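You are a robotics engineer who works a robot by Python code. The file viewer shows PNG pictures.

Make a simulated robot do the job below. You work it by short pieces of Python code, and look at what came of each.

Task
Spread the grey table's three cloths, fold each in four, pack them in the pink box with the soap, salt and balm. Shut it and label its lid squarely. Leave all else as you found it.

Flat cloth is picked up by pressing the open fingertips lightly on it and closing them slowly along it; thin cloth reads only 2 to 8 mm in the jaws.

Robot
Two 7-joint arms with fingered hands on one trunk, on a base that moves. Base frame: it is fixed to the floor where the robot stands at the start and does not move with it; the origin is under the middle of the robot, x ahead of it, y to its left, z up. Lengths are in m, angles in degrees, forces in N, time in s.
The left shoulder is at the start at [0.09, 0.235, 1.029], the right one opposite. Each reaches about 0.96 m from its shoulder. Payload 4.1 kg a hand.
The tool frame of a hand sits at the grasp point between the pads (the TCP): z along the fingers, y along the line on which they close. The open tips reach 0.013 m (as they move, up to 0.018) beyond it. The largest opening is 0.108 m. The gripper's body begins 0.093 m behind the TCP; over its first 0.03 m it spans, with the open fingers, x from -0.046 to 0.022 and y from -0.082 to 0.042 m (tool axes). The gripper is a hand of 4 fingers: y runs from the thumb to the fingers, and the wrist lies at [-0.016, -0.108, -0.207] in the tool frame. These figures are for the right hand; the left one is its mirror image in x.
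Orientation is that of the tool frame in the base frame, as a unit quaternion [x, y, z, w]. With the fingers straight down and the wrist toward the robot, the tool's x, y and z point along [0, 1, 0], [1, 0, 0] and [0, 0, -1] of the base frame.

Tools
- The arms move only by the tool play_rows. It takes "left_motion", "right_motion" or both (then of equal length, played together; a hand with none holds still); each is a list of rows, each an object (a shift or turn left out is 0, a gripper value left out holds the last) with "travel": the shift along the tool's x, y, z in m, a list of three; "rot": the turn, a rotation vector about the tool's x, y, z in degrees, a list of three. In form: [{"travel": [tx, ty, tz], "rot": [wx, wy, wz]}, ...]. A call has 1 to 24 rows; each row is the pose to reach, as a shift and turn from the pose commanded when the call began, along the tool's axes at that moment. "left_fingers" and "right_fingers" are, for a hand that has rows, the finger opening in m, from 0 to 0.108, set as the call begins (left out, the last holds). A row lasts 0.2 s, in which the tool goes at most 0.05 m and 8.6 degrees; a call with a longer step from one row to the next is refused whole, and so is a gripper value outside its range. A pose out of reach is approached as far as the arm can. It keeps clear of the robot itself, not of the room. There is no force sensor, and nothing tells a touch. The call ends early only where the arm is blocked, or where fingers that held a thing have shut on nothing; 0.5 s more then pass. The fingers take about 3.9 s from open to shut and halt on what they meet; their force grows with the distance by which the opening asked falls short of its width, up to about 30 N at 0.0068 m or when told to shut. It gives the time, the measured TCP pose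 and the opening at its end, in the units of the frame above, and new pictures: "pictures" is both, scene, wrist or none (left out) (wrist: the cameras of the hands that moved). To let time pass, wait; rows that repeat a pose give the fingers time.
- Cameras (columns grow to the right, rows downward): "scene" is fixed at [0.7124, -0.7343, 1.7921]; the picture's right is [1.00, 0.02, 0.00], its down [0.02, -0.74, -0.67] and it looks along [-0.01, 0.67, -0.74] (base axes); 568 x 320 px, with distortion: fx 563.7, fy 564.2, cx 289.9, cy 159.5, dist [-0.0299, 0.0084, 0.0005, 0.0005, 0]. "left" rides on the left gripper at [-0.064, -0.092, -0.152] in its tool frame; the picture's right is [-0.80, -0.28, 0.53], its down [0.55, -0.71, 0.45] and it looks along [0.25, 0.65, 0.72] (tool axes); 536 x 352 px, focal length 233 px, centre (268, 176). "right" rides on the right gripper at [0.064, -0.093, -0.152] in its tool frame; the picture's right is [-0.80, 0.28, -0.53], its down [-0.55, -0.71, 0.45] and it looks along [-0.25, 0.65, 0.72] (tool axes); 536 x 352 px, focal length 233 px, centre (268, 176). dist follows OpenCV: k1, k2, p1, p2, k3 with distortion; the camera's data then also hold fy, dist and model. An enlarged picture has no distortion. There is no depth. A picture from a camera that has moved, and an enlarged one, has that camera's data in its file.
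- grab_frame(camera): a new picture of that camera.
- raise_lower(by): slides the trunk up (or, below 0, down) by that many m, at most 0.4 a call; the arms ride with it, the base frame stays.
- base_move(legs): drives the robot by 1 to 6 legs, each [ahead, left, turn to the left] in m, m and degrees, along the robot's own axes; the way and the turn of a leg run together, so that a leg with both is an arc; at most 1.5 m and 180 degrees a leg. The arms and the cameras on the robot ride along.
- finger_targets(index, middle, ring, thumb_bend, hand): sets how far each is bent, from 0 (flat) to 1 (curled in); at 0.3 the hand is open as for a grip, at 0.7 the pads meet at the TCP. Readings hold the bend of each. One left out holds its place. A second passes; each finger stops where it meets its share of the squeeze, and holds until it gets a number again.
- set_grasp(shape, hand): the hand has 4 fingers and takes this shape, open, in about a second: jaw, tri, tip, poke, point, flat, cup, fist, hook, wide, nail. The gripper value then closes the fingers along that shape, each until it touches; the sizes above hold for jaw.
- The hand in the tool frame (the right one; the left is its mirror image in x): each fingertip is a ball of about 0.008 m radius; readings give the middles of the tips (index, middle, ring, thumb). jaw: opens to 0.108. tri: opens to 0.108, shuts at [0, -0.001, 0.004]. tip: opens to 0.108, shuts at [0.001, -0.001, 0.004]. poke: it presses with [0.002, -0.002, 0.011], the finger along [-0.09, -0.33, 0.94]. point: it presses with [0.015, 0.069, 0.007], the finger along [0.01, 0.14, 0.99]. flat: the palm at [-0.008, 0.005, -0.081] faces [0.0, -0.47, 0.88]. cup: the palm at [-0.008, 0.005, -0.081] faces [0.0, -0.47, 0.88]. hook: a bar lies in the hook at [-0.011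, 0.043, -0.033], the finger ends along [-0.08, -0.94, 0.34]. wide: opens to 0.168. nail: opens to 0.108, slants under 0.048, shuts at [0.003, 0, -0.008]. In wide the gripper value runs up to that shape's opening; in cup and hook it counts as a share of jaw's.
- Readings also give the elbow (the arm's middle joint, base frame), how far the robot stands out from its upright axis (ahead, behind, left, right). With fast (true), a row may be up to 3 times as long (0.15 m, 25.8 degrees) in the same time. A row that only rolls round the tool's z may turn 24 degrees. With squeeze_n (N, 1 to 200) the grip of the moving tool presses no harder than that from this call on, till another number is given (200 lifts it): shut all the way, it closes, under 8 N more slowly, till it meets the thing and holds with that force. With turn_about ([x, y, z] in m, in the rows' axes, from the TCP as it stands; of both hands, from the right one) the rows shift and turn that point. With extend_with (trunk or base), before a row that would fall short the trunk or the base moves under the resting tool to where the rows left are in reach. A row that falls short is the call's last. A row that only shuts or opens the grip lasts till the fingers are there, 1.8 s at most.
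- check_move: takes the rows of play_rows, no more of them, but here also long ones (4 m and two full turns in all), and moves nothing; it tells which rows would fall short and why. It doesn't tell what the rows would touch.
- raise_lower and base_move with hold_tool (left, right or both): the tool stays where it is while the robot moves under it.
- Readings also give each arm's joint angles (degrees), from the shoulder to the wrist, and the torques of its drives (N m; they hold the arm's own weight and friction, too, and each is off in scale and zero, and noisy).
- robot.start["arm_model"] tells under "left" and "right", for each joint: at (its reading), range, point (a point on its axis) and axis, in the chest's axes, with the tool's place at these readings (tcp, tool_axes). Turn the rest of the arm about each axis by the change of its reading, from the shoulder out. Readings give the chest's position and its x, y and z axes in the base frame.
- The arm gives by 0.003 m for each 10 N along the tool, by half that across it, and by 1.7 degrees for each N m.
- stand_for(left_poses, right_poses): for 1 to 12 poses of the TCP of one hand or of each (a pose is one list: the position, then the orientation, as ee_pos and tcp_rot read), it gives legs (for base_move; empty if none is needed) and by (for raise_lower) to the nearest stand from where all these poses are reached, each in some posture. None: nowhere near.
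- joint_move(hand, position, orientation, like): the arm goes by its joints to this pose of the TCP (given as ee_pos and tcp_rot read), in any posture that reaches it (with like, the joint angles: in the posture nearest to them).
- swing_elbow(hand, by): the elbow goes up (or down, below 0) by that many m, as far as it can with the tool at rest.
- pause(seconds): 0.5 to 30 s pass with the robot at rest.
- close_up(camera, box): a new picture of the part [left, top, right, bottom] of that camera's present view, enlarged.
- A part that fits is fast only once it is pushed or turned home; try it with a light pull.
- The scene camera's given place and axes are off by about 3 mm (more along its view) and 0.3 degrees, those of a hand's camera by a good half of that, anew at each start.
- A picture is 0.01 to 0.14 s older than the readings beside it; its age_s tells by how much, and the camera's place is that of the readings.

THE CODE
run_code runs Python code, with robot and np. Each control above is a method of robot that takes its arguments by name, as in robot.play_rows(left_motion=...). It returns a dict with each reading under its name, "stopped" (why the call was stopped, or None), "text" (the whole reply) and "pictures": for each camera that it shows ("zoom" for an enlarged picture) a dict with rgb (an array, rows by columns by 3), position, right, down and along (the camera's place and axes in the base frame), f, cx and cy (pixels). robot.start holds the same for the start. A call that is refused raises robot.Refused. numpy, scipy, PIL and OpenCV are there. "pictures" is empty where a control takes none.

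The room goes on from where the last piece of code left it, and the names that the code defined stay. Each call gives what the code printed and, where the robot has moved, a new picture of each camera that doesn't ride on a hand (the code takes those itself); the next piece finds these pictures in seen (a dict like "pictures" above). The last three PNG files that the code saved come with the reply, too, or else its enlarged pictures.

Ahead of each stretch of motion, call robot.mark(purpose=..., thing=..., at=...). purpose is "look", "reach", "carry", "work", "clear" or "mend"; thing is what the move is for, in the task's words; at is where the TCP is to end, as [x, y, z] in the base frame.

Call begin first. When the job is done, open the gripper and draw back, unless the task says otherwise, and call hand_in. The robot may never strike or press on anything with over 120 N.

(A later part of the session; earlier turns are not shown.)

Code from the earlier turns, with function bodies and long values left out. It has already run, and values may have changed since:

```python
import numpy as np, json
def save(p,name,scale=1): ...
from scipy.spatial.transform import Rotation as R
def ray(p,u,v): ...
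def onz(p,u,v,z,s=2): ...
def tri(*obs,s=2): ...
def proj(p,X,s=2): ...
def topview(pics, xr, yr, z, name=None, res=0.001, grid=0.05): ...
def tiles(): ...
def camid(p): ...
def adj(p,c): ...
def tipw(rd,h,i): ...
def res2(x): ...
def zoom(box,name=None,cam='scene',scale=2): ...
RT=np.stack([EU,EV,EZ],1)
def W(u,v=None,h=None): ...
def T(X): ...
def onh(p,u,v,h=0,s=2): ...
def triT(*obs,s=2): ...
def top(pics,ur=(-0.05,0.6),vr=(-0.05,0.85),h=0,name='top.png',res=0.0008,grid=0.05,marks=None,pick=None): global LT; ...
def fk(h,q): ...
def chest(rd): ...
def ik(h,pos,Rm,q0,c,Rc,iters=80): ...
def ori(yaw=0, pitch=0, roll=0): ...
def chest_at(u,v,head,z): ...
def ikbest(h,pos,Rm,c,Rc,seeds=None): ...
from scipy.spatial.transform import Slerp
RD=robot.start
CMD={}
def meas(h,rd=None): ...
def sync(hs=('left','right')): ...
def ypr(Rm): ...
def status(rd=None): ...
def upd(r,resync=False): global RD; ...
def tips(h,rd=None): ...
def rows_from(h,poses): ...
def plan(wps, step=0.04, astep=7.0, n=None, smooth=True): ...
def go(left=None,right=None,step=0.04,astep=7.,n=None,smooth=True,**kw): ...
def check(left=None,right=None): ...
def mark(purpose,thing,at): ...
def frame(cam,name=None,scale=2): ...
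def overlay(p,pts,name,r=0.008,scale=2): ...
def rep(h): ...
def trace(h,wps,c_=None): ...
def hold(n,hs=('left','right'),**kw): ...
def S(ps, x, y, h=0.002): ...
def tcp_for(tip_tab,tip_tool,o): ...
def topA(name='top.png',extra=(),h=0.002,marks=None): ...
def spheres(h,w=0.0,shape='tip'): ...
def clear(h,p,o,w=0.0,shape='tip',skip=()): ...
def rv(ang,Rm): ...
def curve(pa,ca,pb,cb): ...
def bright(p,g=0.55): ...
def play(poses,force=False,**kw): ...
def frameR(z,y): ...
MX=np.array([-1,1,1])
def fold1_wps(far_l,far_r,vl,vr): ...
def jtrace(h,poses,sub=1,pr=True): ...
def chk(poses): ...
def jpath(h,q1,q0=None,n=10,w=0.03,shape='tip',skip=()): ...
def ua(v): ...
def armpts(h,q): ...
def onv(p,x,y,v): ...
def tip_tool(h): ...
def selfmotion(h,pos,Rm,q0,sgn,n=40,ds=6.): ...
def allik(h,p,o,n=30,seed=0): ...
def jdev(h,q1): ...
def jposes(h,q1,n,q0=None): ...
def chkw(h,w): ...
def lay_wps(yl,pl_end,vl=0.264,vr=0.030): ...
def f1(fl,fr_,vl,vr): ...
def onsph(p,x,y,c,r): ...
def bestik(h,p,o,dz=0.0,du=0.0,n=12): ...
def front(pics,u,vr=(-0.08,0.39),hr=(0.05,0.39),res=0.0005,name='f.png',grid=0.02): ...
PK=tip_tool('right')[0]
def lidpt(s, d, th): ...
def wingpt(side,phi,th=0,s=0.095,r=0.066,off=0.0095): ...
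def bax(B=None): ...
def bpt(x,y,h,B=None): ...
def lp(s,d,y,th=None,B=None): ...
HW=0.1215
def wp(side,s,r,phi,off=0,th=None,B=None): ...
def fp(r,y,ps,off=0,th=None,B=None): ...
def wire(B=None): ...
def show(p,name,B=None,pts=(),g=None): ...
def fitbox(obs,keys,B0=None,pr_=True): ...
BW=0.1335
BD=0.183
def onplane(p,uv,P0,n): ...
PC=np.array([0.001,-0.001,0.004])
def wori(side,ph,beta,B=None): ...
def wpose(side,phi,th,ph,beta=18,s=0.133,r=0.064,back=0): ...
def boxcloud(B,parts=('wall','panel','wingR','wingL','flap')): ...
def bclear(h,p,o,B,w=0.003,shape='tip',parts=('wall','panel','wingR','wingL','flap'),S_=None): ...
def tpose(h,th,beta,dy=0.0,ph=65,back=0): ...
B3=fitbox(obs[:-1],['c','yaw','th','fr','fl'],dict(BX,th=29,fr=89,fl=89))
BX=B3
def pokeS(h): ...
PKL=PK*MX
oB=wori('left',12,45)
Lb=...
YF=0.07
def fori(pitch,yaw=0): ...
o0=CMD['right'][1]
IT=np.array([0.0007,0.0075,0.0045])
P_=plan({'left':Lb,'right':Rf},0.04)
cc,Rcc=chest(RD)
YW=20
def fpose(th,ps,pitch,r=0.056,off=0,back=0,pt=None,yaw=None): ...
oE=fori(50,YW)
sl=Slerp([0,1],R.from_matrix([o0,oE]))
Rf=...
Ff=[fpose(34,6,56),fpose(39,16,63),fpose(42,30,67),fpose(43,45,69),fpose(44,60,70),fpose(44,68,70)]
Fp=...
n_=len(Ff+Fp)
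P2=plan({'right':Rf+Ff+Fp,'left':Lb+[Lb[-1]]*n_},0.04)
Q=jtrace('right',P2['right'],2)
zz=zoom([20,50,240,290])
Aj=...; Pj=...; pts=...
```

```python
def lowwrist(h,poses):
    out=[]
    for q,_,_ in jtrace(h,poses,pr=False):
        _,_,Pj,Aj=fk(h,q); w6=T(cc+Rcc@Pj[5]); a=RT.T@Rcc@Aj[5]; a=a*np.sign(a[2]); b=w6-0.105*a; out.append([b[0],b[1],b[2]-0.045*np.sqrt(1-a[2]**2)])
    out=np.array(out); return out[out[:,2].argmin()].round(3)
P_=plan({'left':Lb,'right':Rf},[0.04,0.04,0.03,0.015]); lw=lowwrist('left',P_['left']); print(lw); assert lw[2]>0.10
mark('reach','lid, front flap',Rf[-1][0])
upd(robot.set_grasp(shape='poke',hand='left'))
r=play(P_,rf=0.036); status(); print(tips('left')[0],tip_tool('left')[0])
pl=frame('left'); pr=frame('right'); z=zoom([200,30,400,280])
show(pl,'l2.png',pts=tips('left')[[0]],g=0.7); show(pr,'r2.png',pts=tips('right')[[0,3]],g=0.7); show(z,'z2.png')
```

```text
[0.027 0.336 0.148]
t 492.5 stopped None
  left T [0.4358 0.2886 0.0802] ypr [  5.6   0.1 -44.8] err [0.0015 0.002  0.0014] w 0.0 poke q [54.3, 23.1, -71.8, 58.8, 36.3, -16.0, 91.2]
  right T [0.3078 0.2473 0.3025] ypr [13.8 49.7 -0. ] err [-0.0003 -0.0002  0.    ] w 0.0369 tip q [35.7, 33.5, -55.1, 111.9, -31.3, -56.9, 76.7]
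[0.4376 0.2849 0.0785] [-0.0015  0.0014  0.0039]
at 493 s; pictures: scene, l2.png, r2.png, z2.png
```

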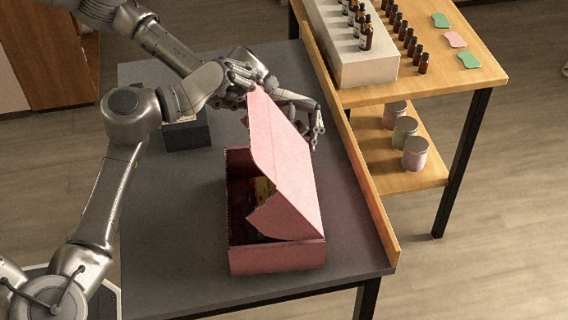

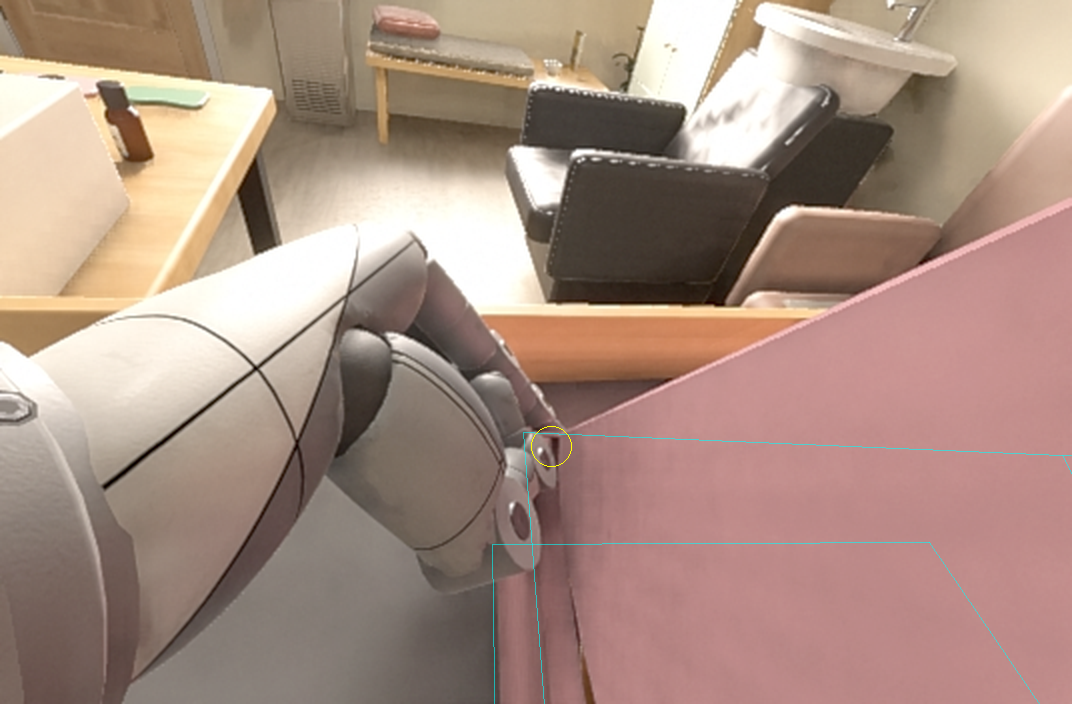

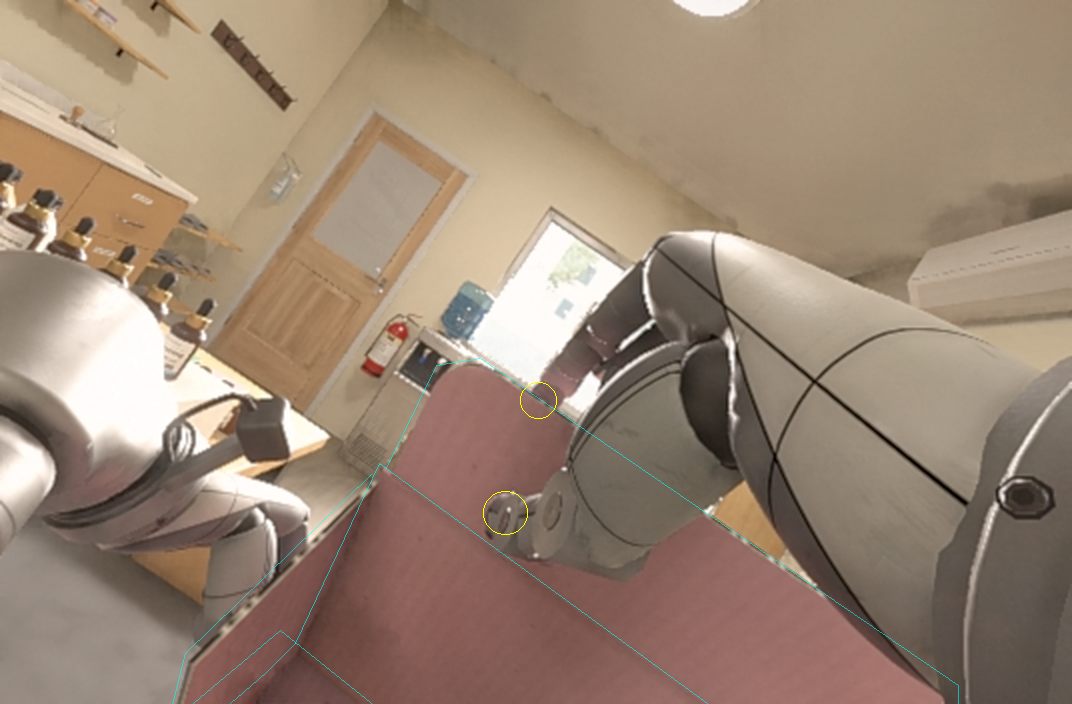

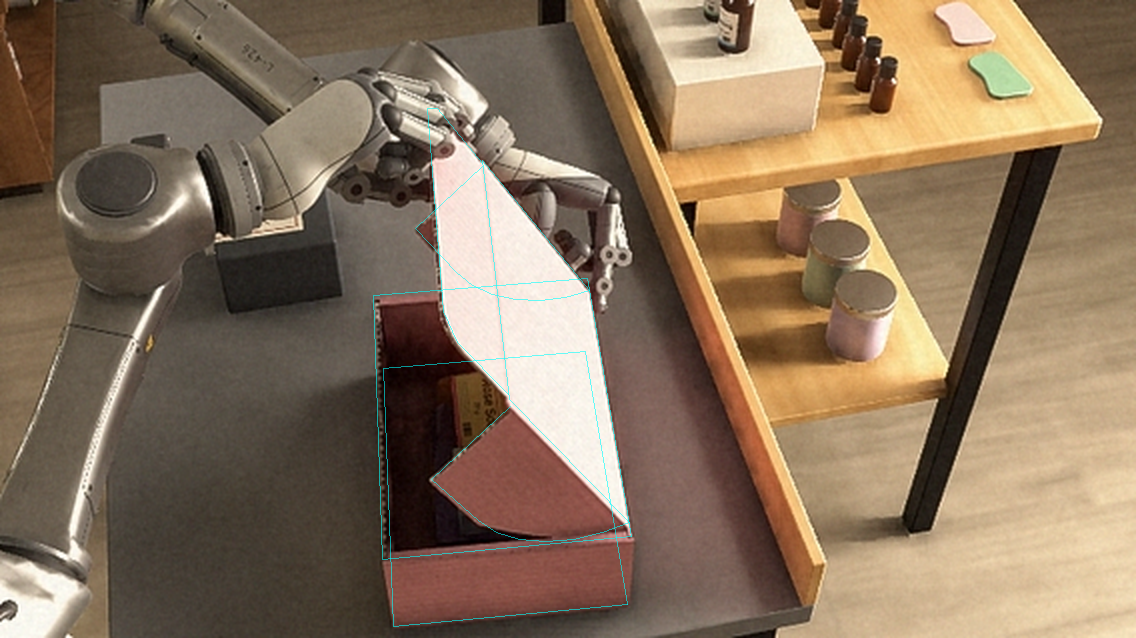

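```python
mark('work','lid, front flap',Ff[3][0])
r=hold(1,('right',),rf=0,squeeze_n=16); print(tips('right')[[0,3]])
r=go(right=Ff[:4],step=0.012,astep=5.); status(); print(tips('right')[[0,3]],tips('left')[0])
B1=dict(BX,th=43,ps=45,fr=89,fl=89)
pl=frame('left'); pr=frame('right'); z=zoom([200,30,400,280])
show(pl,'l2.png',B1,g=0.7); show(pr,'r2.png',B1,pts=tips('right')[[0,3]],g=0.7); show(z,'z2.png',B1)
```

```text
[[0.3143 0.2511 0.3042]
 [0.3039 0.2473 0.2951]]
t 497.4 stopped None
  left T [0.4351 0.288  0.0805] ypr [  5.6   0.2 -44.9] err [0.0008 0.0014 0.0017] w 0.0 poke q [54.4, 22.7, -71.9, 57.9, 36.6, -15.5, 90.9]
  right T [0.2407 0.254  0.2341] ypr [13.5 69.4  0.5] err [-0.0055 -0.0001  0.0037] w 0.0023 tip q [20.2, 29.8, -55.1, 99.7, -83.1, -48.0, 111.4]
[[0.2459 0.257  0.2387]
 [0.2397 0.256  0.2273]] [0.4394 0.2841 0.0792]
at 498 s; pictures: scene, l2.png, r2.png, z2.png
```

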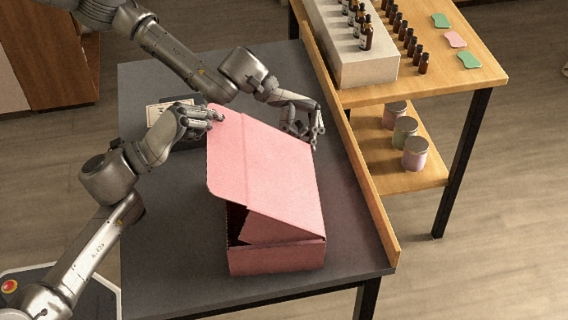

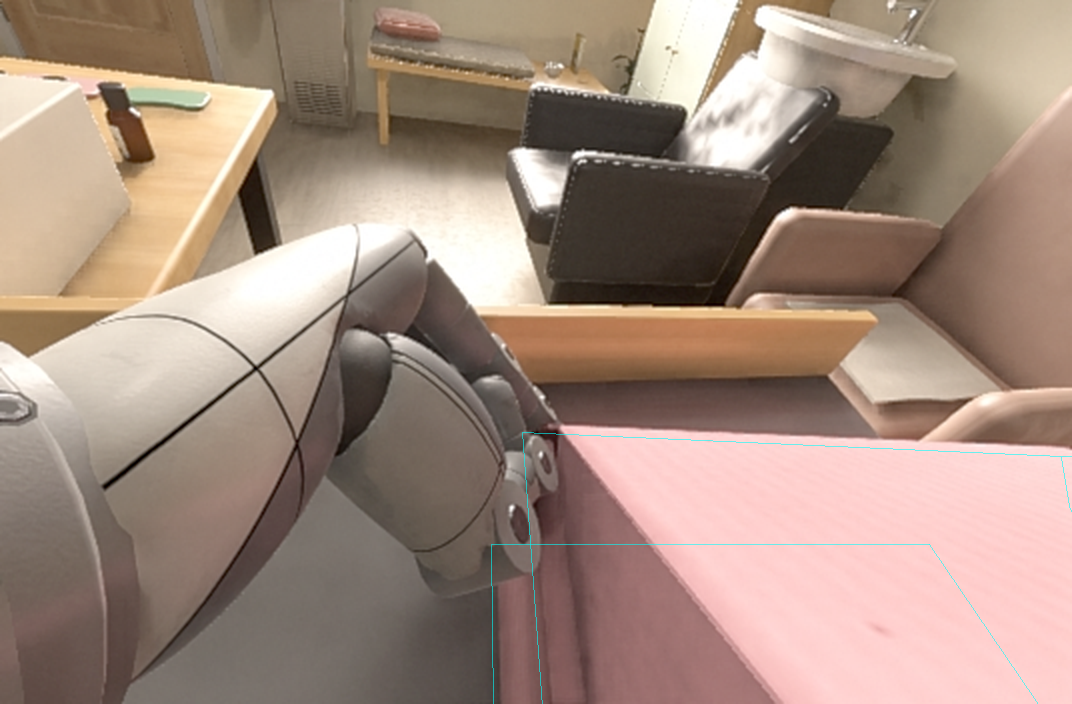

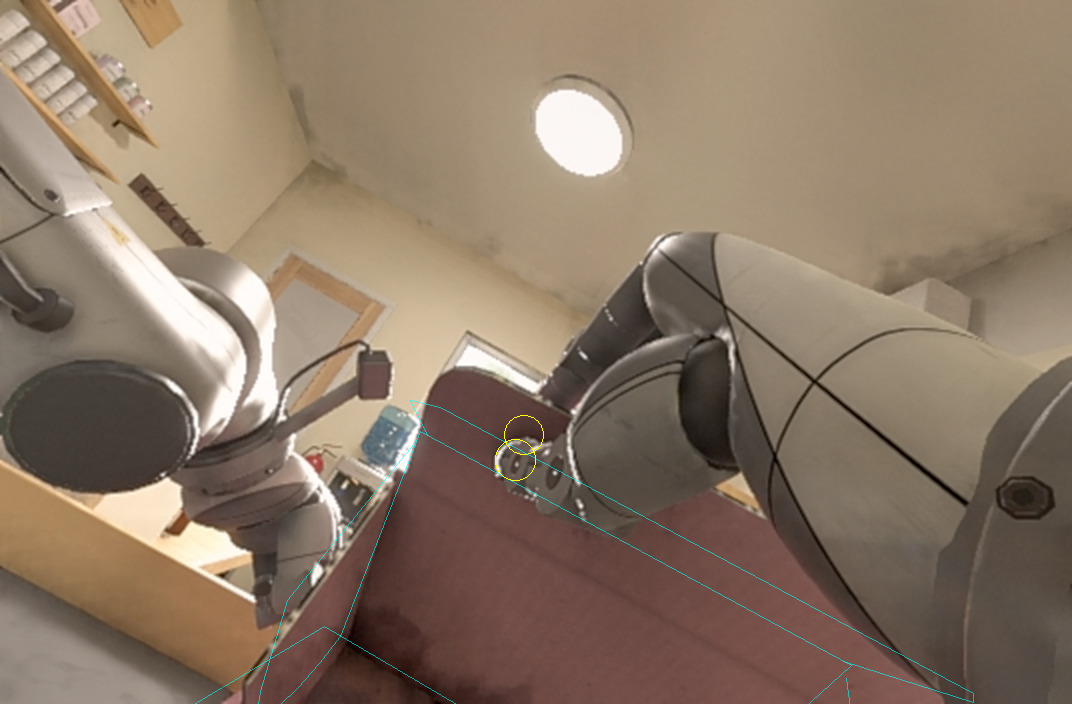

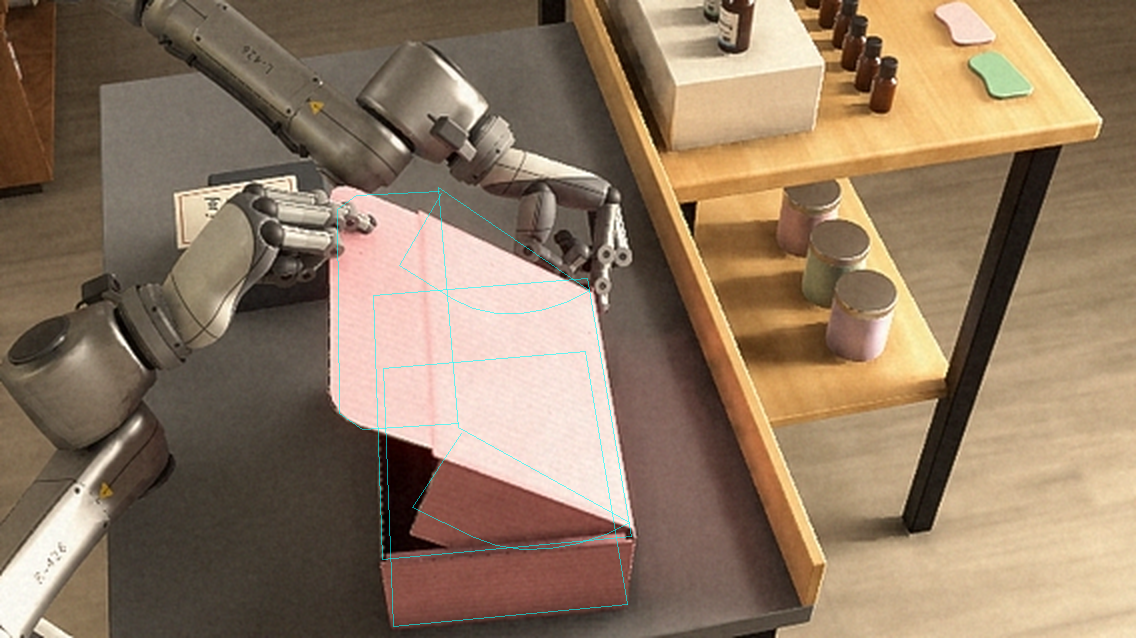

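```python
zb=zoom([205,95,345,245],'zb.png')
zr=zoom([170,150,330,290],None,cam='right'); save(bright(zr,0.6),'zr.png',2)
print(tip_tool('right')); print(RD['right_bend'], RD['right_joint torques'])
```

```text
[[ 0.0017  0.0063  0.0038]
 [-0.0091 -0.002  -0.0626]
 [-0.0268 -0.0039 -0.0712]
 [ 0.0022 -0.0065  0.002 ]]
[0.69, 1.0, 1.0, 0.69] [12.76, 2.96, 3.18, 2.09, 1.28, 0.49, -0.32]
at 498 s; pictures: zb.png, zr.png
```

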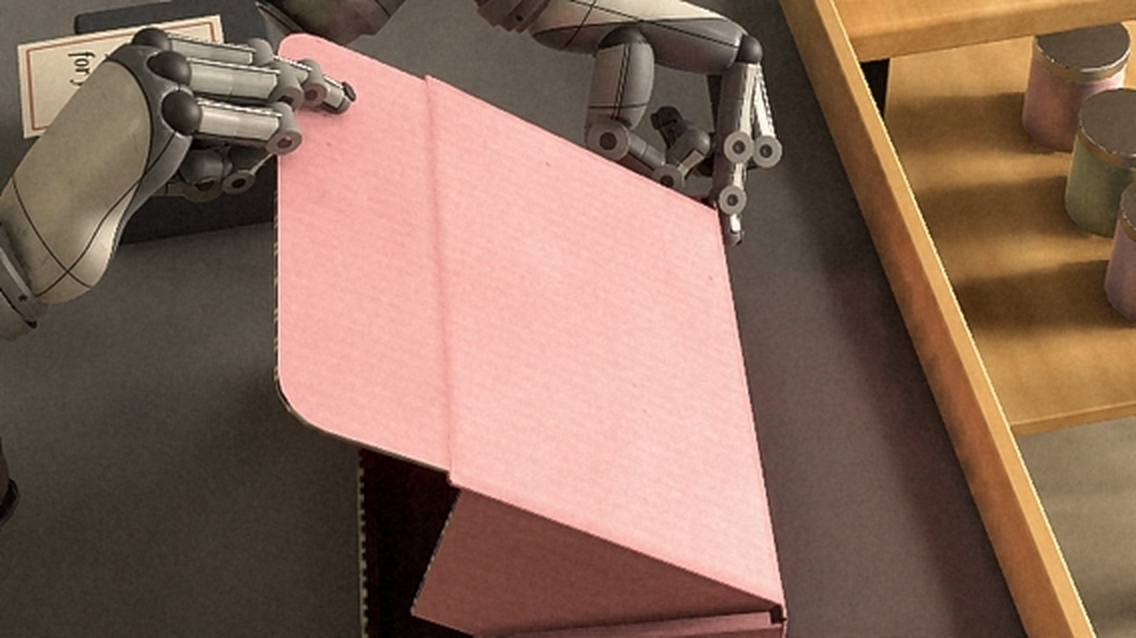

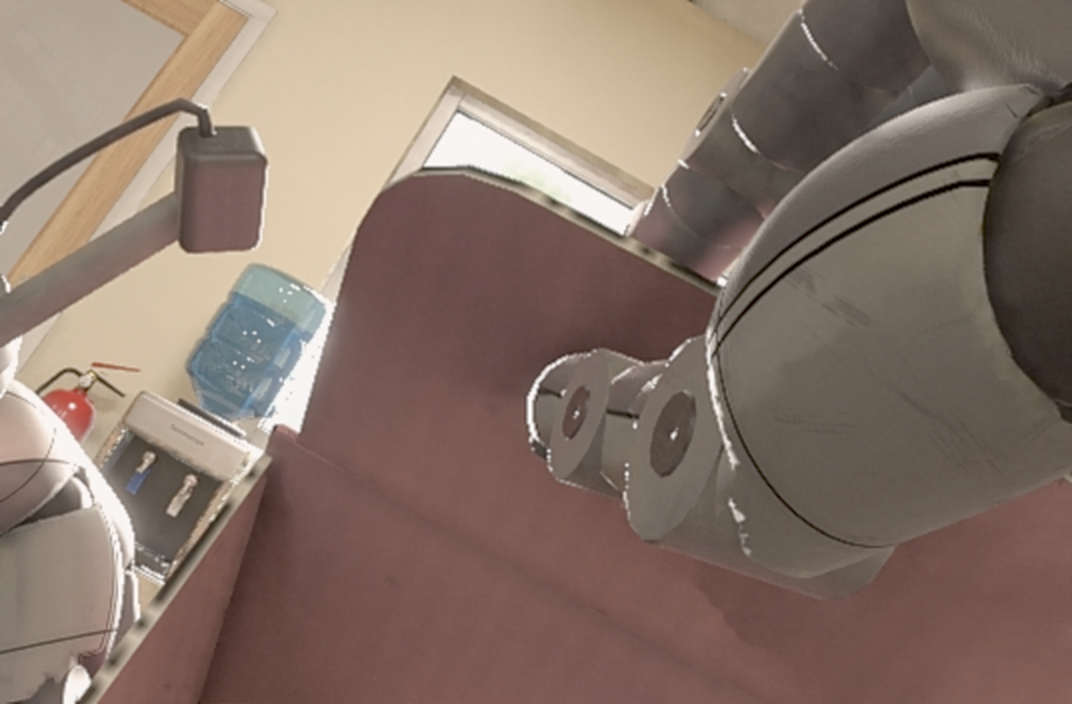

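```python
obs=[(zb,lambda B:lp(0.1785,0,-HW,B=B),(452,484)),(zb,lambda B:lp(0.1785,0,HW,B=B),(427,75)),(zb,lambda B:wp('right',0.1425,0.085,B['fr'],B=B),(412,614)),
(zb,lambda B:fp(0.08,-0.095,B['ps'],B=B),(278,378)),(zb,lambda B:fp(0.058,-0.1175,B['ps'],B=B),(322,432)),(zb,lambda B:fp(0.08,0.095,B['ps'],B=B),(278,50)),
(zr,lambda B:lp(0.1785,0,HW,B=B),(280,428)),(zr,lambda B:fp(0.08,0.095,B['ps'],B=B),(485,173)),
(z,lambda B:bpt(-BD,-BW,0,B),(390,627)),(z,lambda B:bpt(0,-BW,0,B),(627,606)),(z,lambda B:bpt(-BD,-BW,0.096,B),(380,563)),(z,lambda B:bpt(0,-BW,0.096,B),(635,538))]
B4=fitbox(obs,['c','yaw','th','fr','ps'],dict(BX,th=52,ps=0))
eu,ev=bax(B4); t_=np.radians(B4['th']); sd=-np.sin(t_)*eu+np.cos(t_)*np.array([0,0,1]); dd=-np.cos(t_)*eu-np.sin(t_)*np.array([0,0,1])
for X in tips('right'): m=X-lp(0,0,0,B=B4); print('s',(m@sd).round(4),'d',(m@dd).round(4),'y',(m@ev).round(4))
show(zb,'zb.png',B4); show(pr,'r2.png',B4,g=0.7)
```

```text
{'c': array([0.4196, 0.1627]), 'yaw': np.float64(-6.8167), 'th': np.float64(52.458), 'fr': np.float64(87.116), 'fl': np.float64(86.7115), 'ps': np.float64(3.4253)}
[[-1.2, -2.5], [0.0, 0.4], [-1.1, 0.1], [-1.2, -2.7], [0.8, -0.7], [-0.4, 1.6], [-1.2, -1.4], [3.5, 0.7], [5.9, 0.6], [1.4, 1.3], [5.0, -2.2], [-1.1, 0.9]]
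s 0.2329 d -0.0016 y 0.073
s 0.2876 d 0.0208 y 0.0398
s 0.2898 d 0.021 y 0.0201
s 0.2307 d 0.011 y 0.0713
at 498 s; pictures: zb.png, r2.png
```

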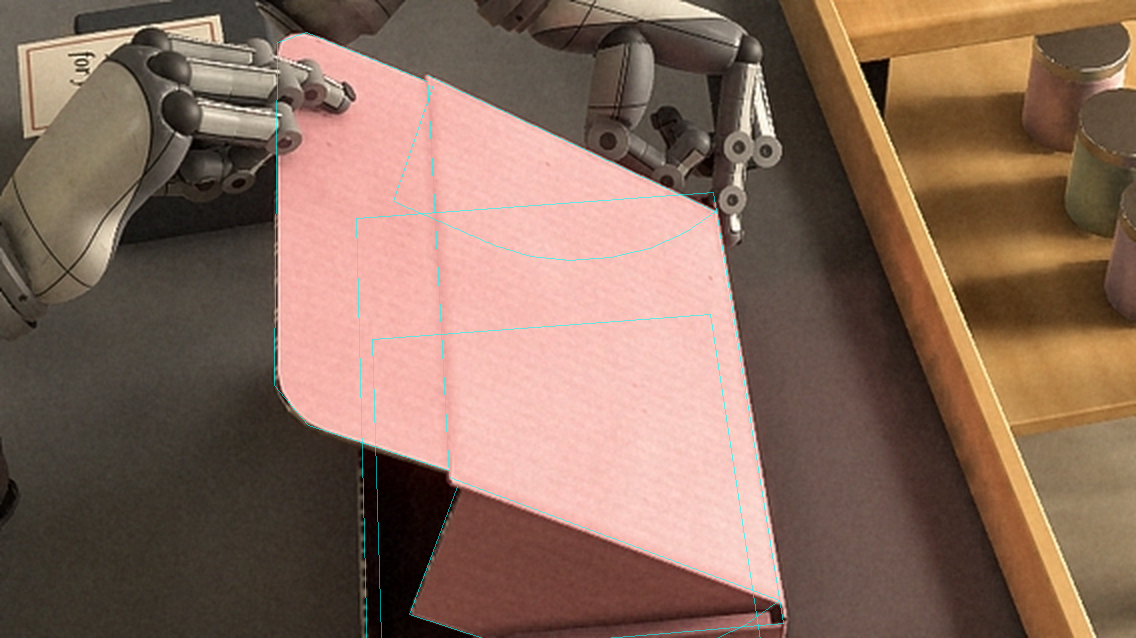

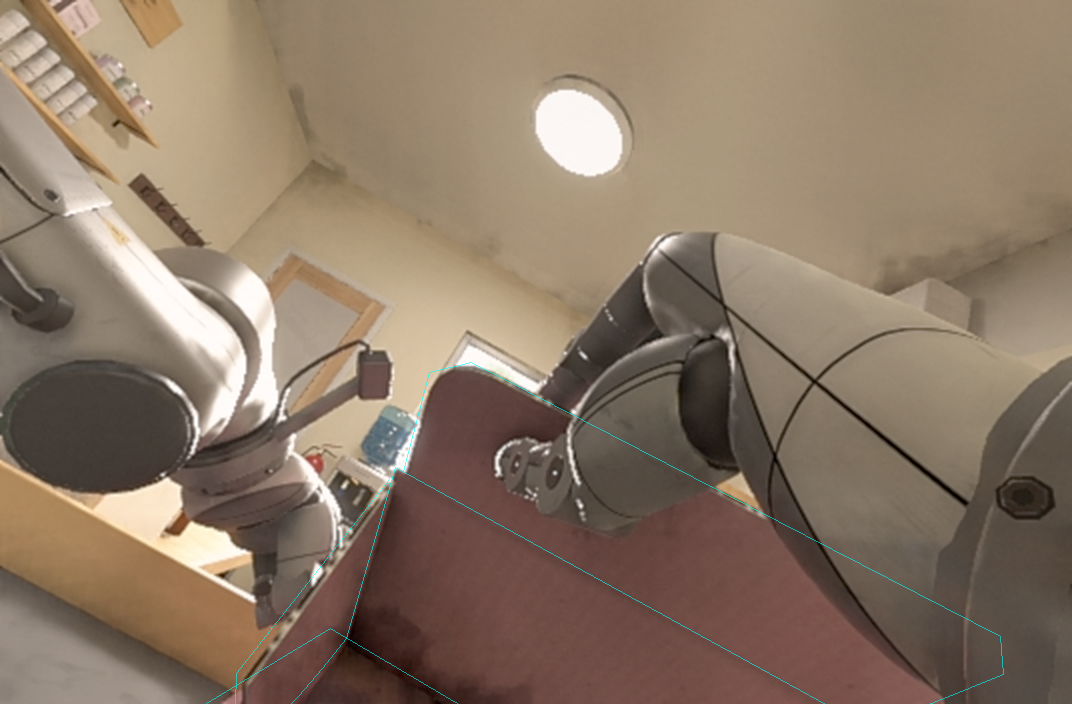

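```python
BX=dict(B4,fl=87); YF=0.072; eu,ev=bax()
F2=[fpose(41,26,78,r=0.053),fpose(35,32,88,r=0.053),fpose(36,45,88,r=0.053),fpose(38,58,84,r=0.053)]
P_=plan({'right':F2},0.012,4.); print(len(P_['right']),chk(P_),lowwrist('right',P_['right'])); jtrace('right',P_['right'],2)
for w_ in F2: print(w_[0].round(3),end=' ')
```

```text
8 every row is in reach [0.111 0.126 0.044]
    [ 22.  30. -55.  96. -87. -49. 117.] 0.000
    [ 27.  31. -59.  91. -93. -57. 126.] 0.000
    [ 33.  31. -65.  85. -97. -66. 133.] 0.000
    [ 32.  31. -68.  84. -96. -68. 134.] 0.000
[0.26  0.252 0.253] [0.274 0.25  0.264] [0.268 0.251 0.249] [0.263 0.252 0.232]
at 498 s; pictures: scene
```

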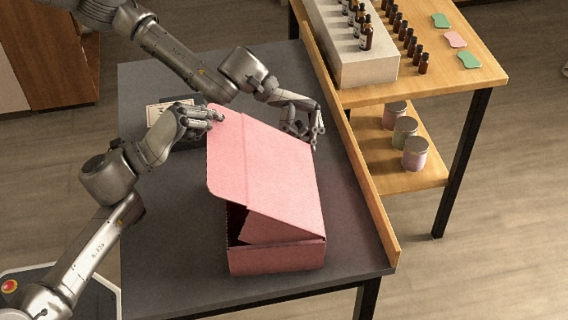

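```python
F2=[fpose(41,26,78,r=0.053),fpose(36,32,88,r=0.053),fpose(37,45,85,r=0.053),fpose(39,58,79,r=0.053)]
mark('work','lid, front flap',F2[-1][0])
r=go(right=F2[:2],step=0.012,astep=4.,squeeze_n=20); status(); print(tip_tool('right')[[0,3]],tips('left')[0])
B1=dict(BX,th=36,ps=32)
pr=frame('right'); z=zoom([200,30,400,280])
show(pr,'r2.png',B1,pts=tips('right')[[0,3]],g=0.7); show(z,'z2.png',B1)
```

```text
t 499.1 stopped None
  left T [0.4362 0.2883 0.08  ] ypr [  5.7   0.3 -44.8] err [0.0019 0.0017 0.0012] w 0.0 poke q [54.3, 22.8, -71.8, 58.1, 36.3, -15.7, 91.1]
  right T [0.2684 0.25   0.2607] ypr [20.8 87.6 -7.7] err [-0.0031 -0.0007 -0.0002] w 0.0021 tip q [26.6, 29.1, -56.4, 86.6, -104.1, -59.3, 133.4]
[[ 0.0017  0.0063  0.0038]
 [ 0.0022 -0.0065  0.002 ]] [0.4364 0.2836 0.0797]
at 499 s; pictures: scene, r2.png, z2.png
```

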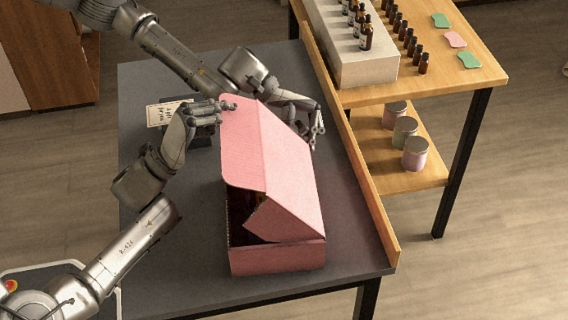

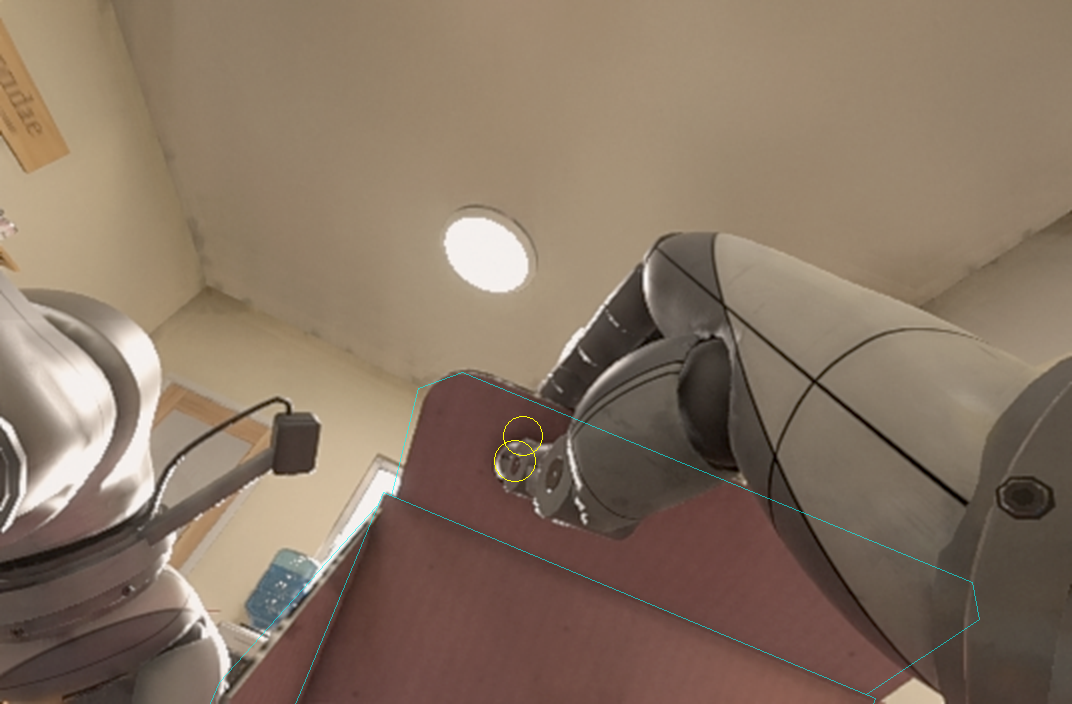

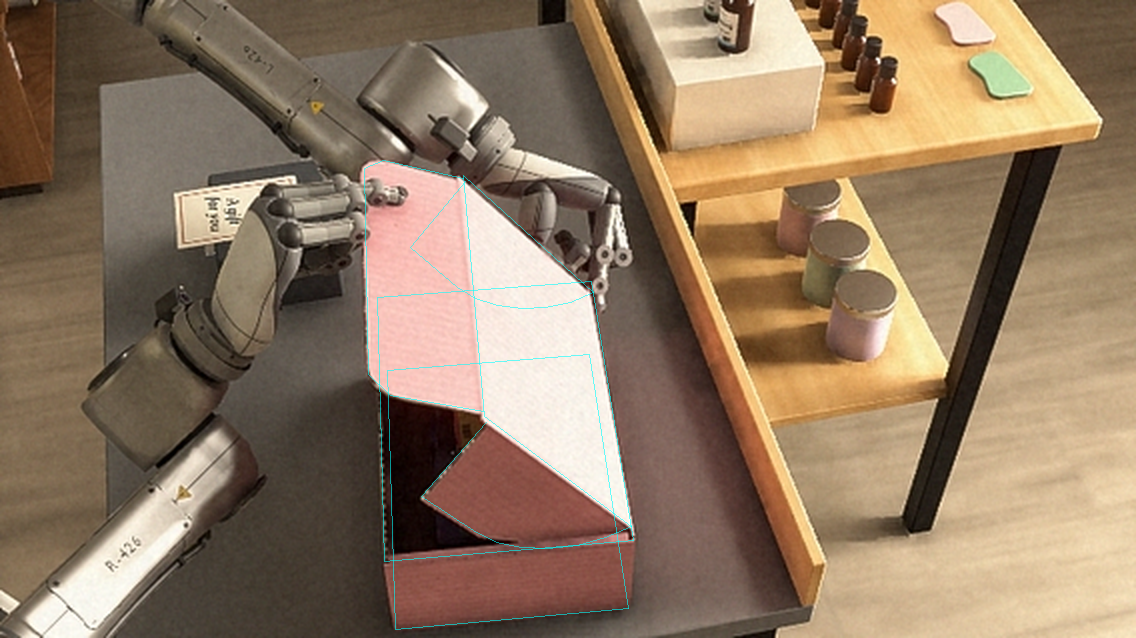

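```python
F3=[fpose(37,46,85,r=0.053),fpose(37.5,60,80,r=0.053),fpose(38,73,73,r=0.053)]
P_=plan({'right':F3},0.012,4.); print(len(P_['right']),chk(P_),lowwrist('right',P_['right']))
r=play(P_,squeeze_n=16); status(); print(tip_tool('right')[[0,3]],tips('left')[0])
B1=dict(BX,th=38,ps=73)
pr=frame('right'); z=zoom([200,30,400,280])
show(pr,'r2.png',B1,pts=tips('right')[[0,3]],g=0.7); show(z,'z2.png',B1)
```

```text
5 every row is in reach [0.11  0.128 0.055]
t 500.6 stopped None
  left T [0.4356 0.2882 0.0806] ypr [  5.7   0.1 -44.9] err [0.0013 0.0016 0.0018] w 0.0 poke q [54.5, 22.6, -72.0, 57.6, 36.8, -15.4, 90.9]
  right T [0.26   0.252  0.2257] ypr [12.7 74.5  1. ] err [-0.0066  0.0006  0.0064] w 0.0039 tip q [22.4, 29.2, -55.2, 92.1, -92.6, -50.2, 123.0]
[[ 0.0006  0.0067  0.0038]
 [ 0.0012 -0.0095  0.0012]] [0.4379 0.284  0.0783]
at 501 s; pictures: scene, r2.png, z2.png
```

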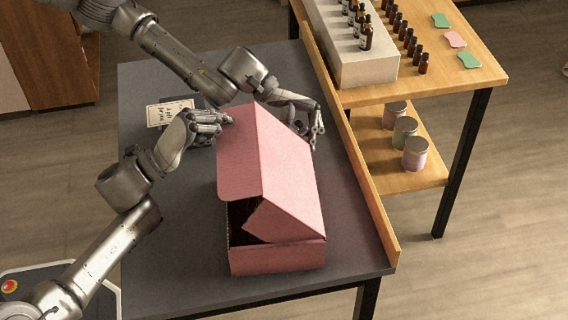

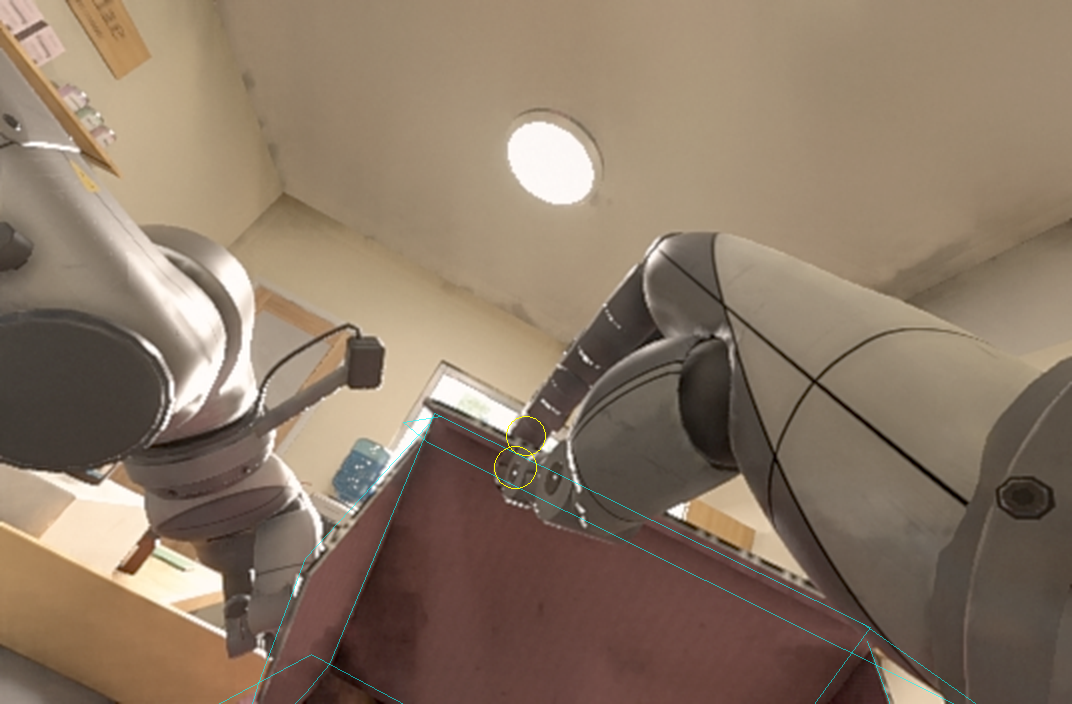

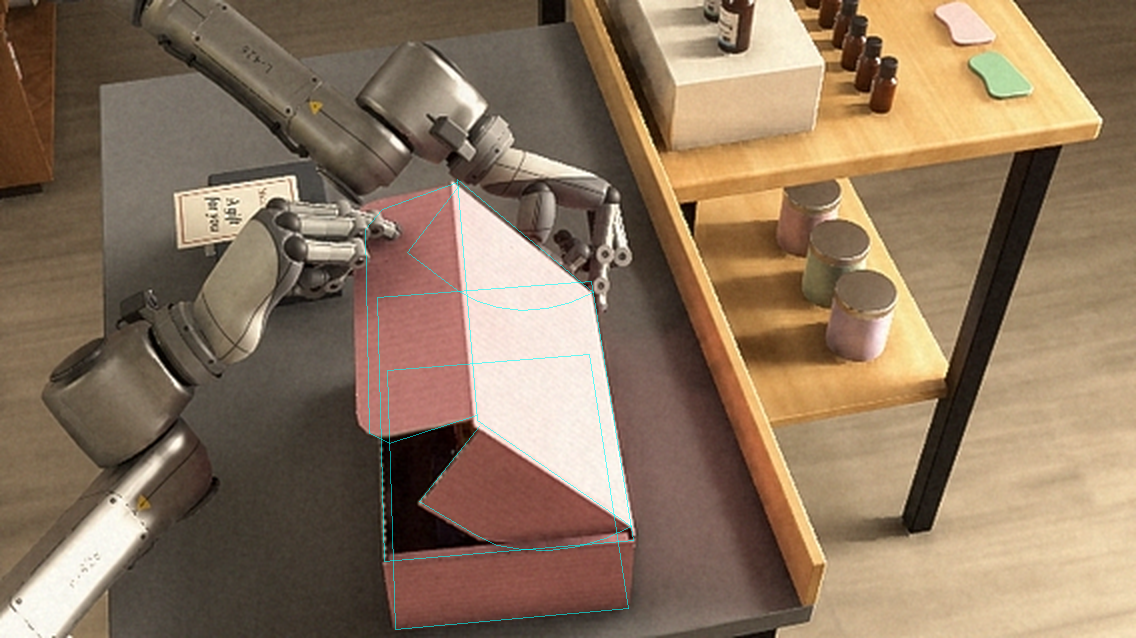

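```python
r=robot.finger_targets(thumb_bend=0.3,hand='right'); upd(r); status(); print(tip_tool('right'),RD['right_bend'],tips('right')[0])
pr=frame('right'); z=zoom([200,30,400,280]); zb=zoom([205,85,345,255],'zb.png')
B1=dict(BX,th=38,ps=68)
show(pr,'r2.png',B1,pts=tips('right')[[0,3]],g=0.7); show(z,'z2.png',B1)
```

```text
t 501.9 stopped None
  left T [0.4354 0.288  0.0803] ypr [  5.6   0.1 -44.8] err [0.0011 0.0015 0.0015] w 0.0 poke q [54.3, 22.9, -71.8, 58.5, 36.3, -15.9, 91.1]
  right T [0.2656 0.2514 0.2195] ypr [12.8 73.   0.5] err [-0.001  -0.      0.0002] w 0.051 fingers q [22.4, 29.0, -55.0, 92.0, -91.0, -49.5, 121.5]
[[ 0.0003  0.0076  0.0048]
 [-0.0091 -0.002  -0.0626]
 [-0.0268 -0.0041 -0.0711]
 [-0.0069 -0.0572  0.0034]] [0.68, 1.0, 1.0, 0.3] [0.2722 0.2532 0.2254]
at 502 s; pictures: scene, zb.png, r2.png, z2.png
```

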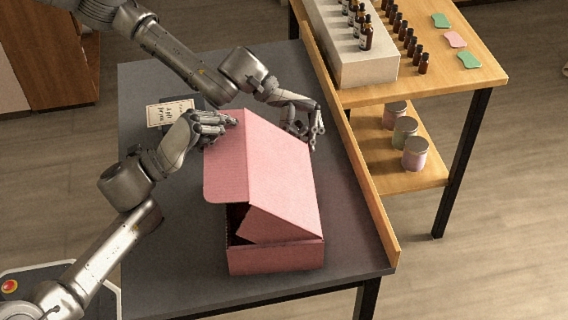

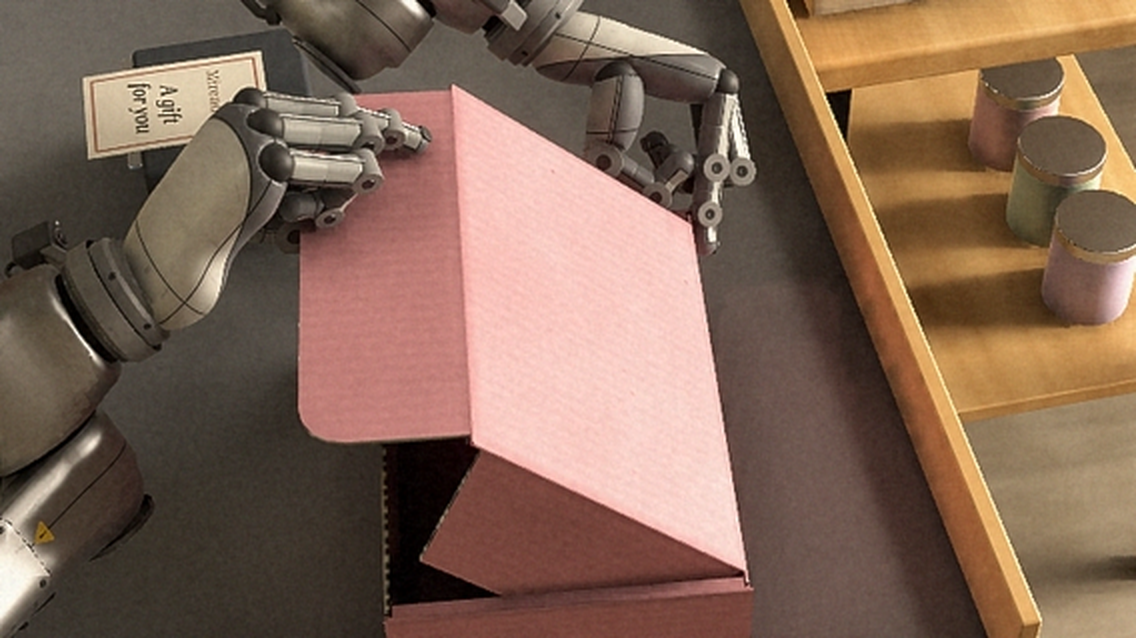

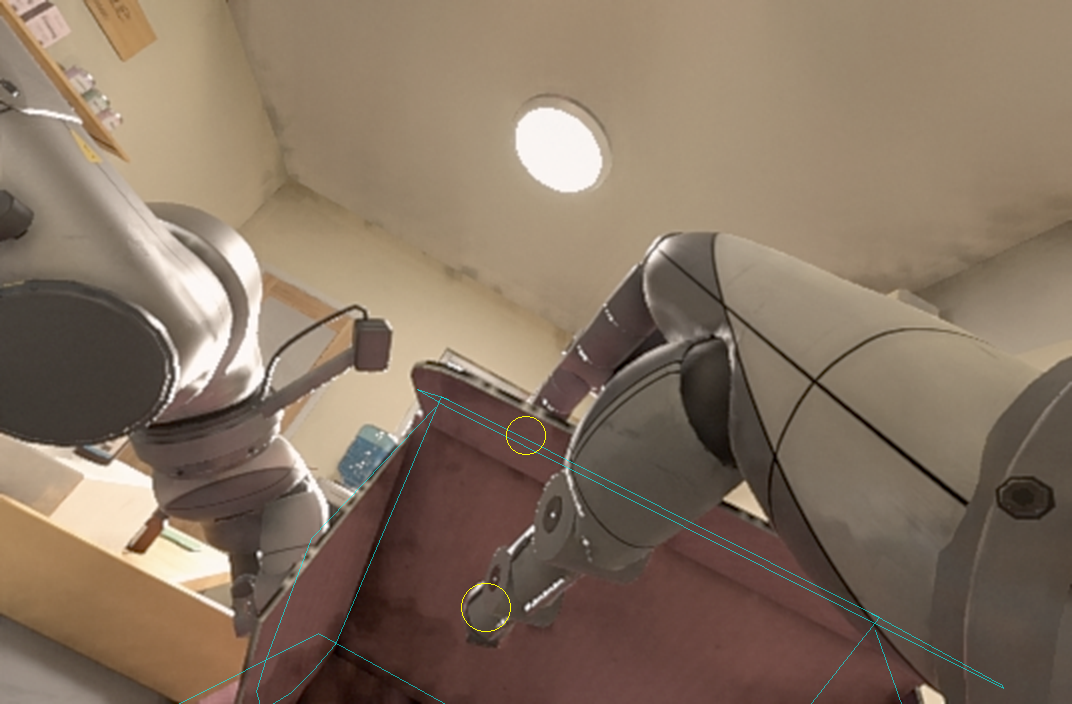

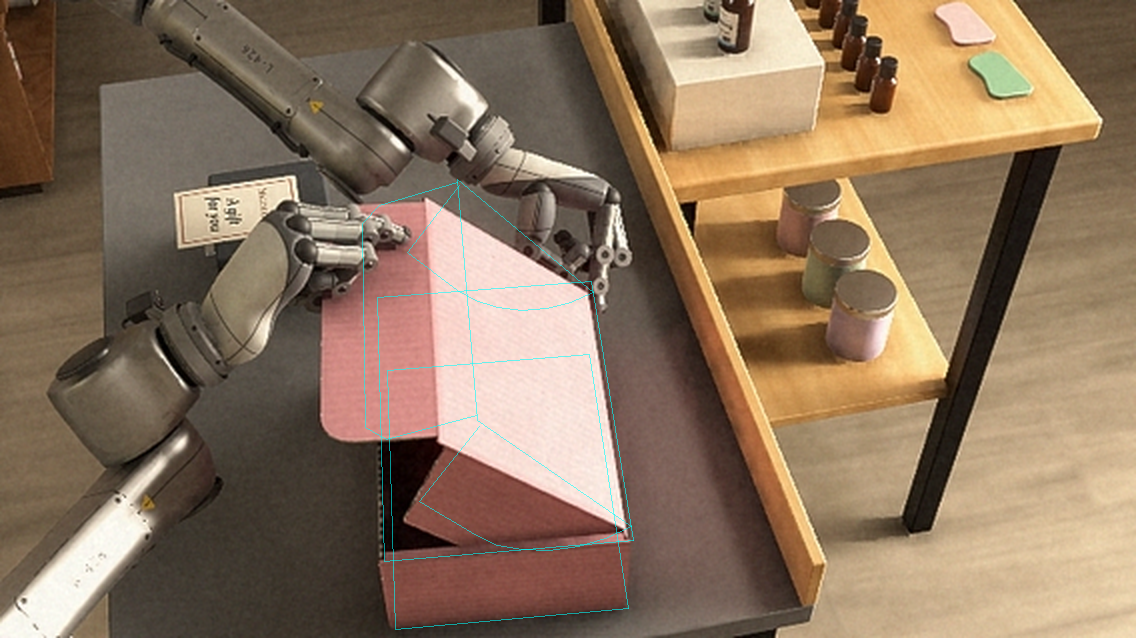

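```python
obs=[(zb,lambda B:lp(0.1785,0,-HW,B=B),(472,443)),(zb,lambda B:lp(0.1785,0,HW,B=B),(454,86)),(zb,lambda B:wp('right',0.1425,0.085,B['fr'],B=B),(421,560)),
(zb,lambda B:fp(0.08,-0.095,B['ps'],B=B),(299,405)),(zb,lambda B:fp(0.058,-0.1175,B['ps'],B=B),(345,441)),(zb,lambda B:bpt(-BD,-BW,0.096,B),(385,618)),(zb,lambda B:bpt(0,-BW,0.096,B),(752,588)),(zb,lambda B:lp(0,0,HW,B=B),(692,213)),
(pr,lambda B:lp(0.1785,0,HW,B=B),(419,411)),(pr,lambda B:fp(0.08,0.095,B['ps'],B=B),(443,366)),(pr,lambda B:lp(0.1785,0,-HW,B=B),(917,686)),
(z,lambda B:bpt(-BD,-BW,0,B),(388,627)),(z,lambda B:bpt(0,-BW,0,B),(624,606))]
B5=fitbox(obs,['c','yaw','th','fr','ps'],dict(BX,th=47,ps=40))
def inflap(X,B):
    eu,ev=bax(B); a=np.radians(B['th']+B['ps']); fd=-np.sin(a)*eu+np.cos(a)*np.array([0,0,1]); nd=np.cos(a)*eu+np.sin(a)*np.array([0,0,1]); m=X-fp(0,0,0,B=B)
    return np.round([m@fd,m@nd,m@ev],4)
def inbox(X,B=None):
    B=B or BX; eu,ev=bax(B); m=X-bpt(0,0,0,B); return np.round([m@eu,m@ev,m[2]],4)
for X in tips('right'): print('r,off,y',inflap(X,B5))
print(inbox(tips('left')[0],B5))
show(zb,'zb.png',B5); show(pr,'r2.png',B5,g=0.7)
```

```text
{'c': array([0.4156, 0.1642]), 'yaw': np.float64(-7.0072), 'th': np.float64(47.7206), 'fr': np.float64(87.7722), 'fl': np.int64(87), 'ps': np.float64(39.6868)}
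[[0.0, -0.9], [-0.7, 0.4], [0.1, -0.0], [-0.2, -0.1], [0.5, -0.3], [0.5, -1.5], [-1.5, -1.3], [0.1, 5.9], [-2.9, 2.0], [6.6, 1.5], [1.4, -5.0], [2.9, -0.3], [-0.9, 0.9]]
r,off,y [0.0215 0.0088 0.0709]
r,off,y [0.0818 0.0166 0.0388]
r,off,y [0.0839 0.0169 0.0191]
r,off,y [ 0.0353 -0.0535  0.0573]
[0.0066 0.1207 0.0783]
at 502 s; pictures: zb.png, r2.png
```

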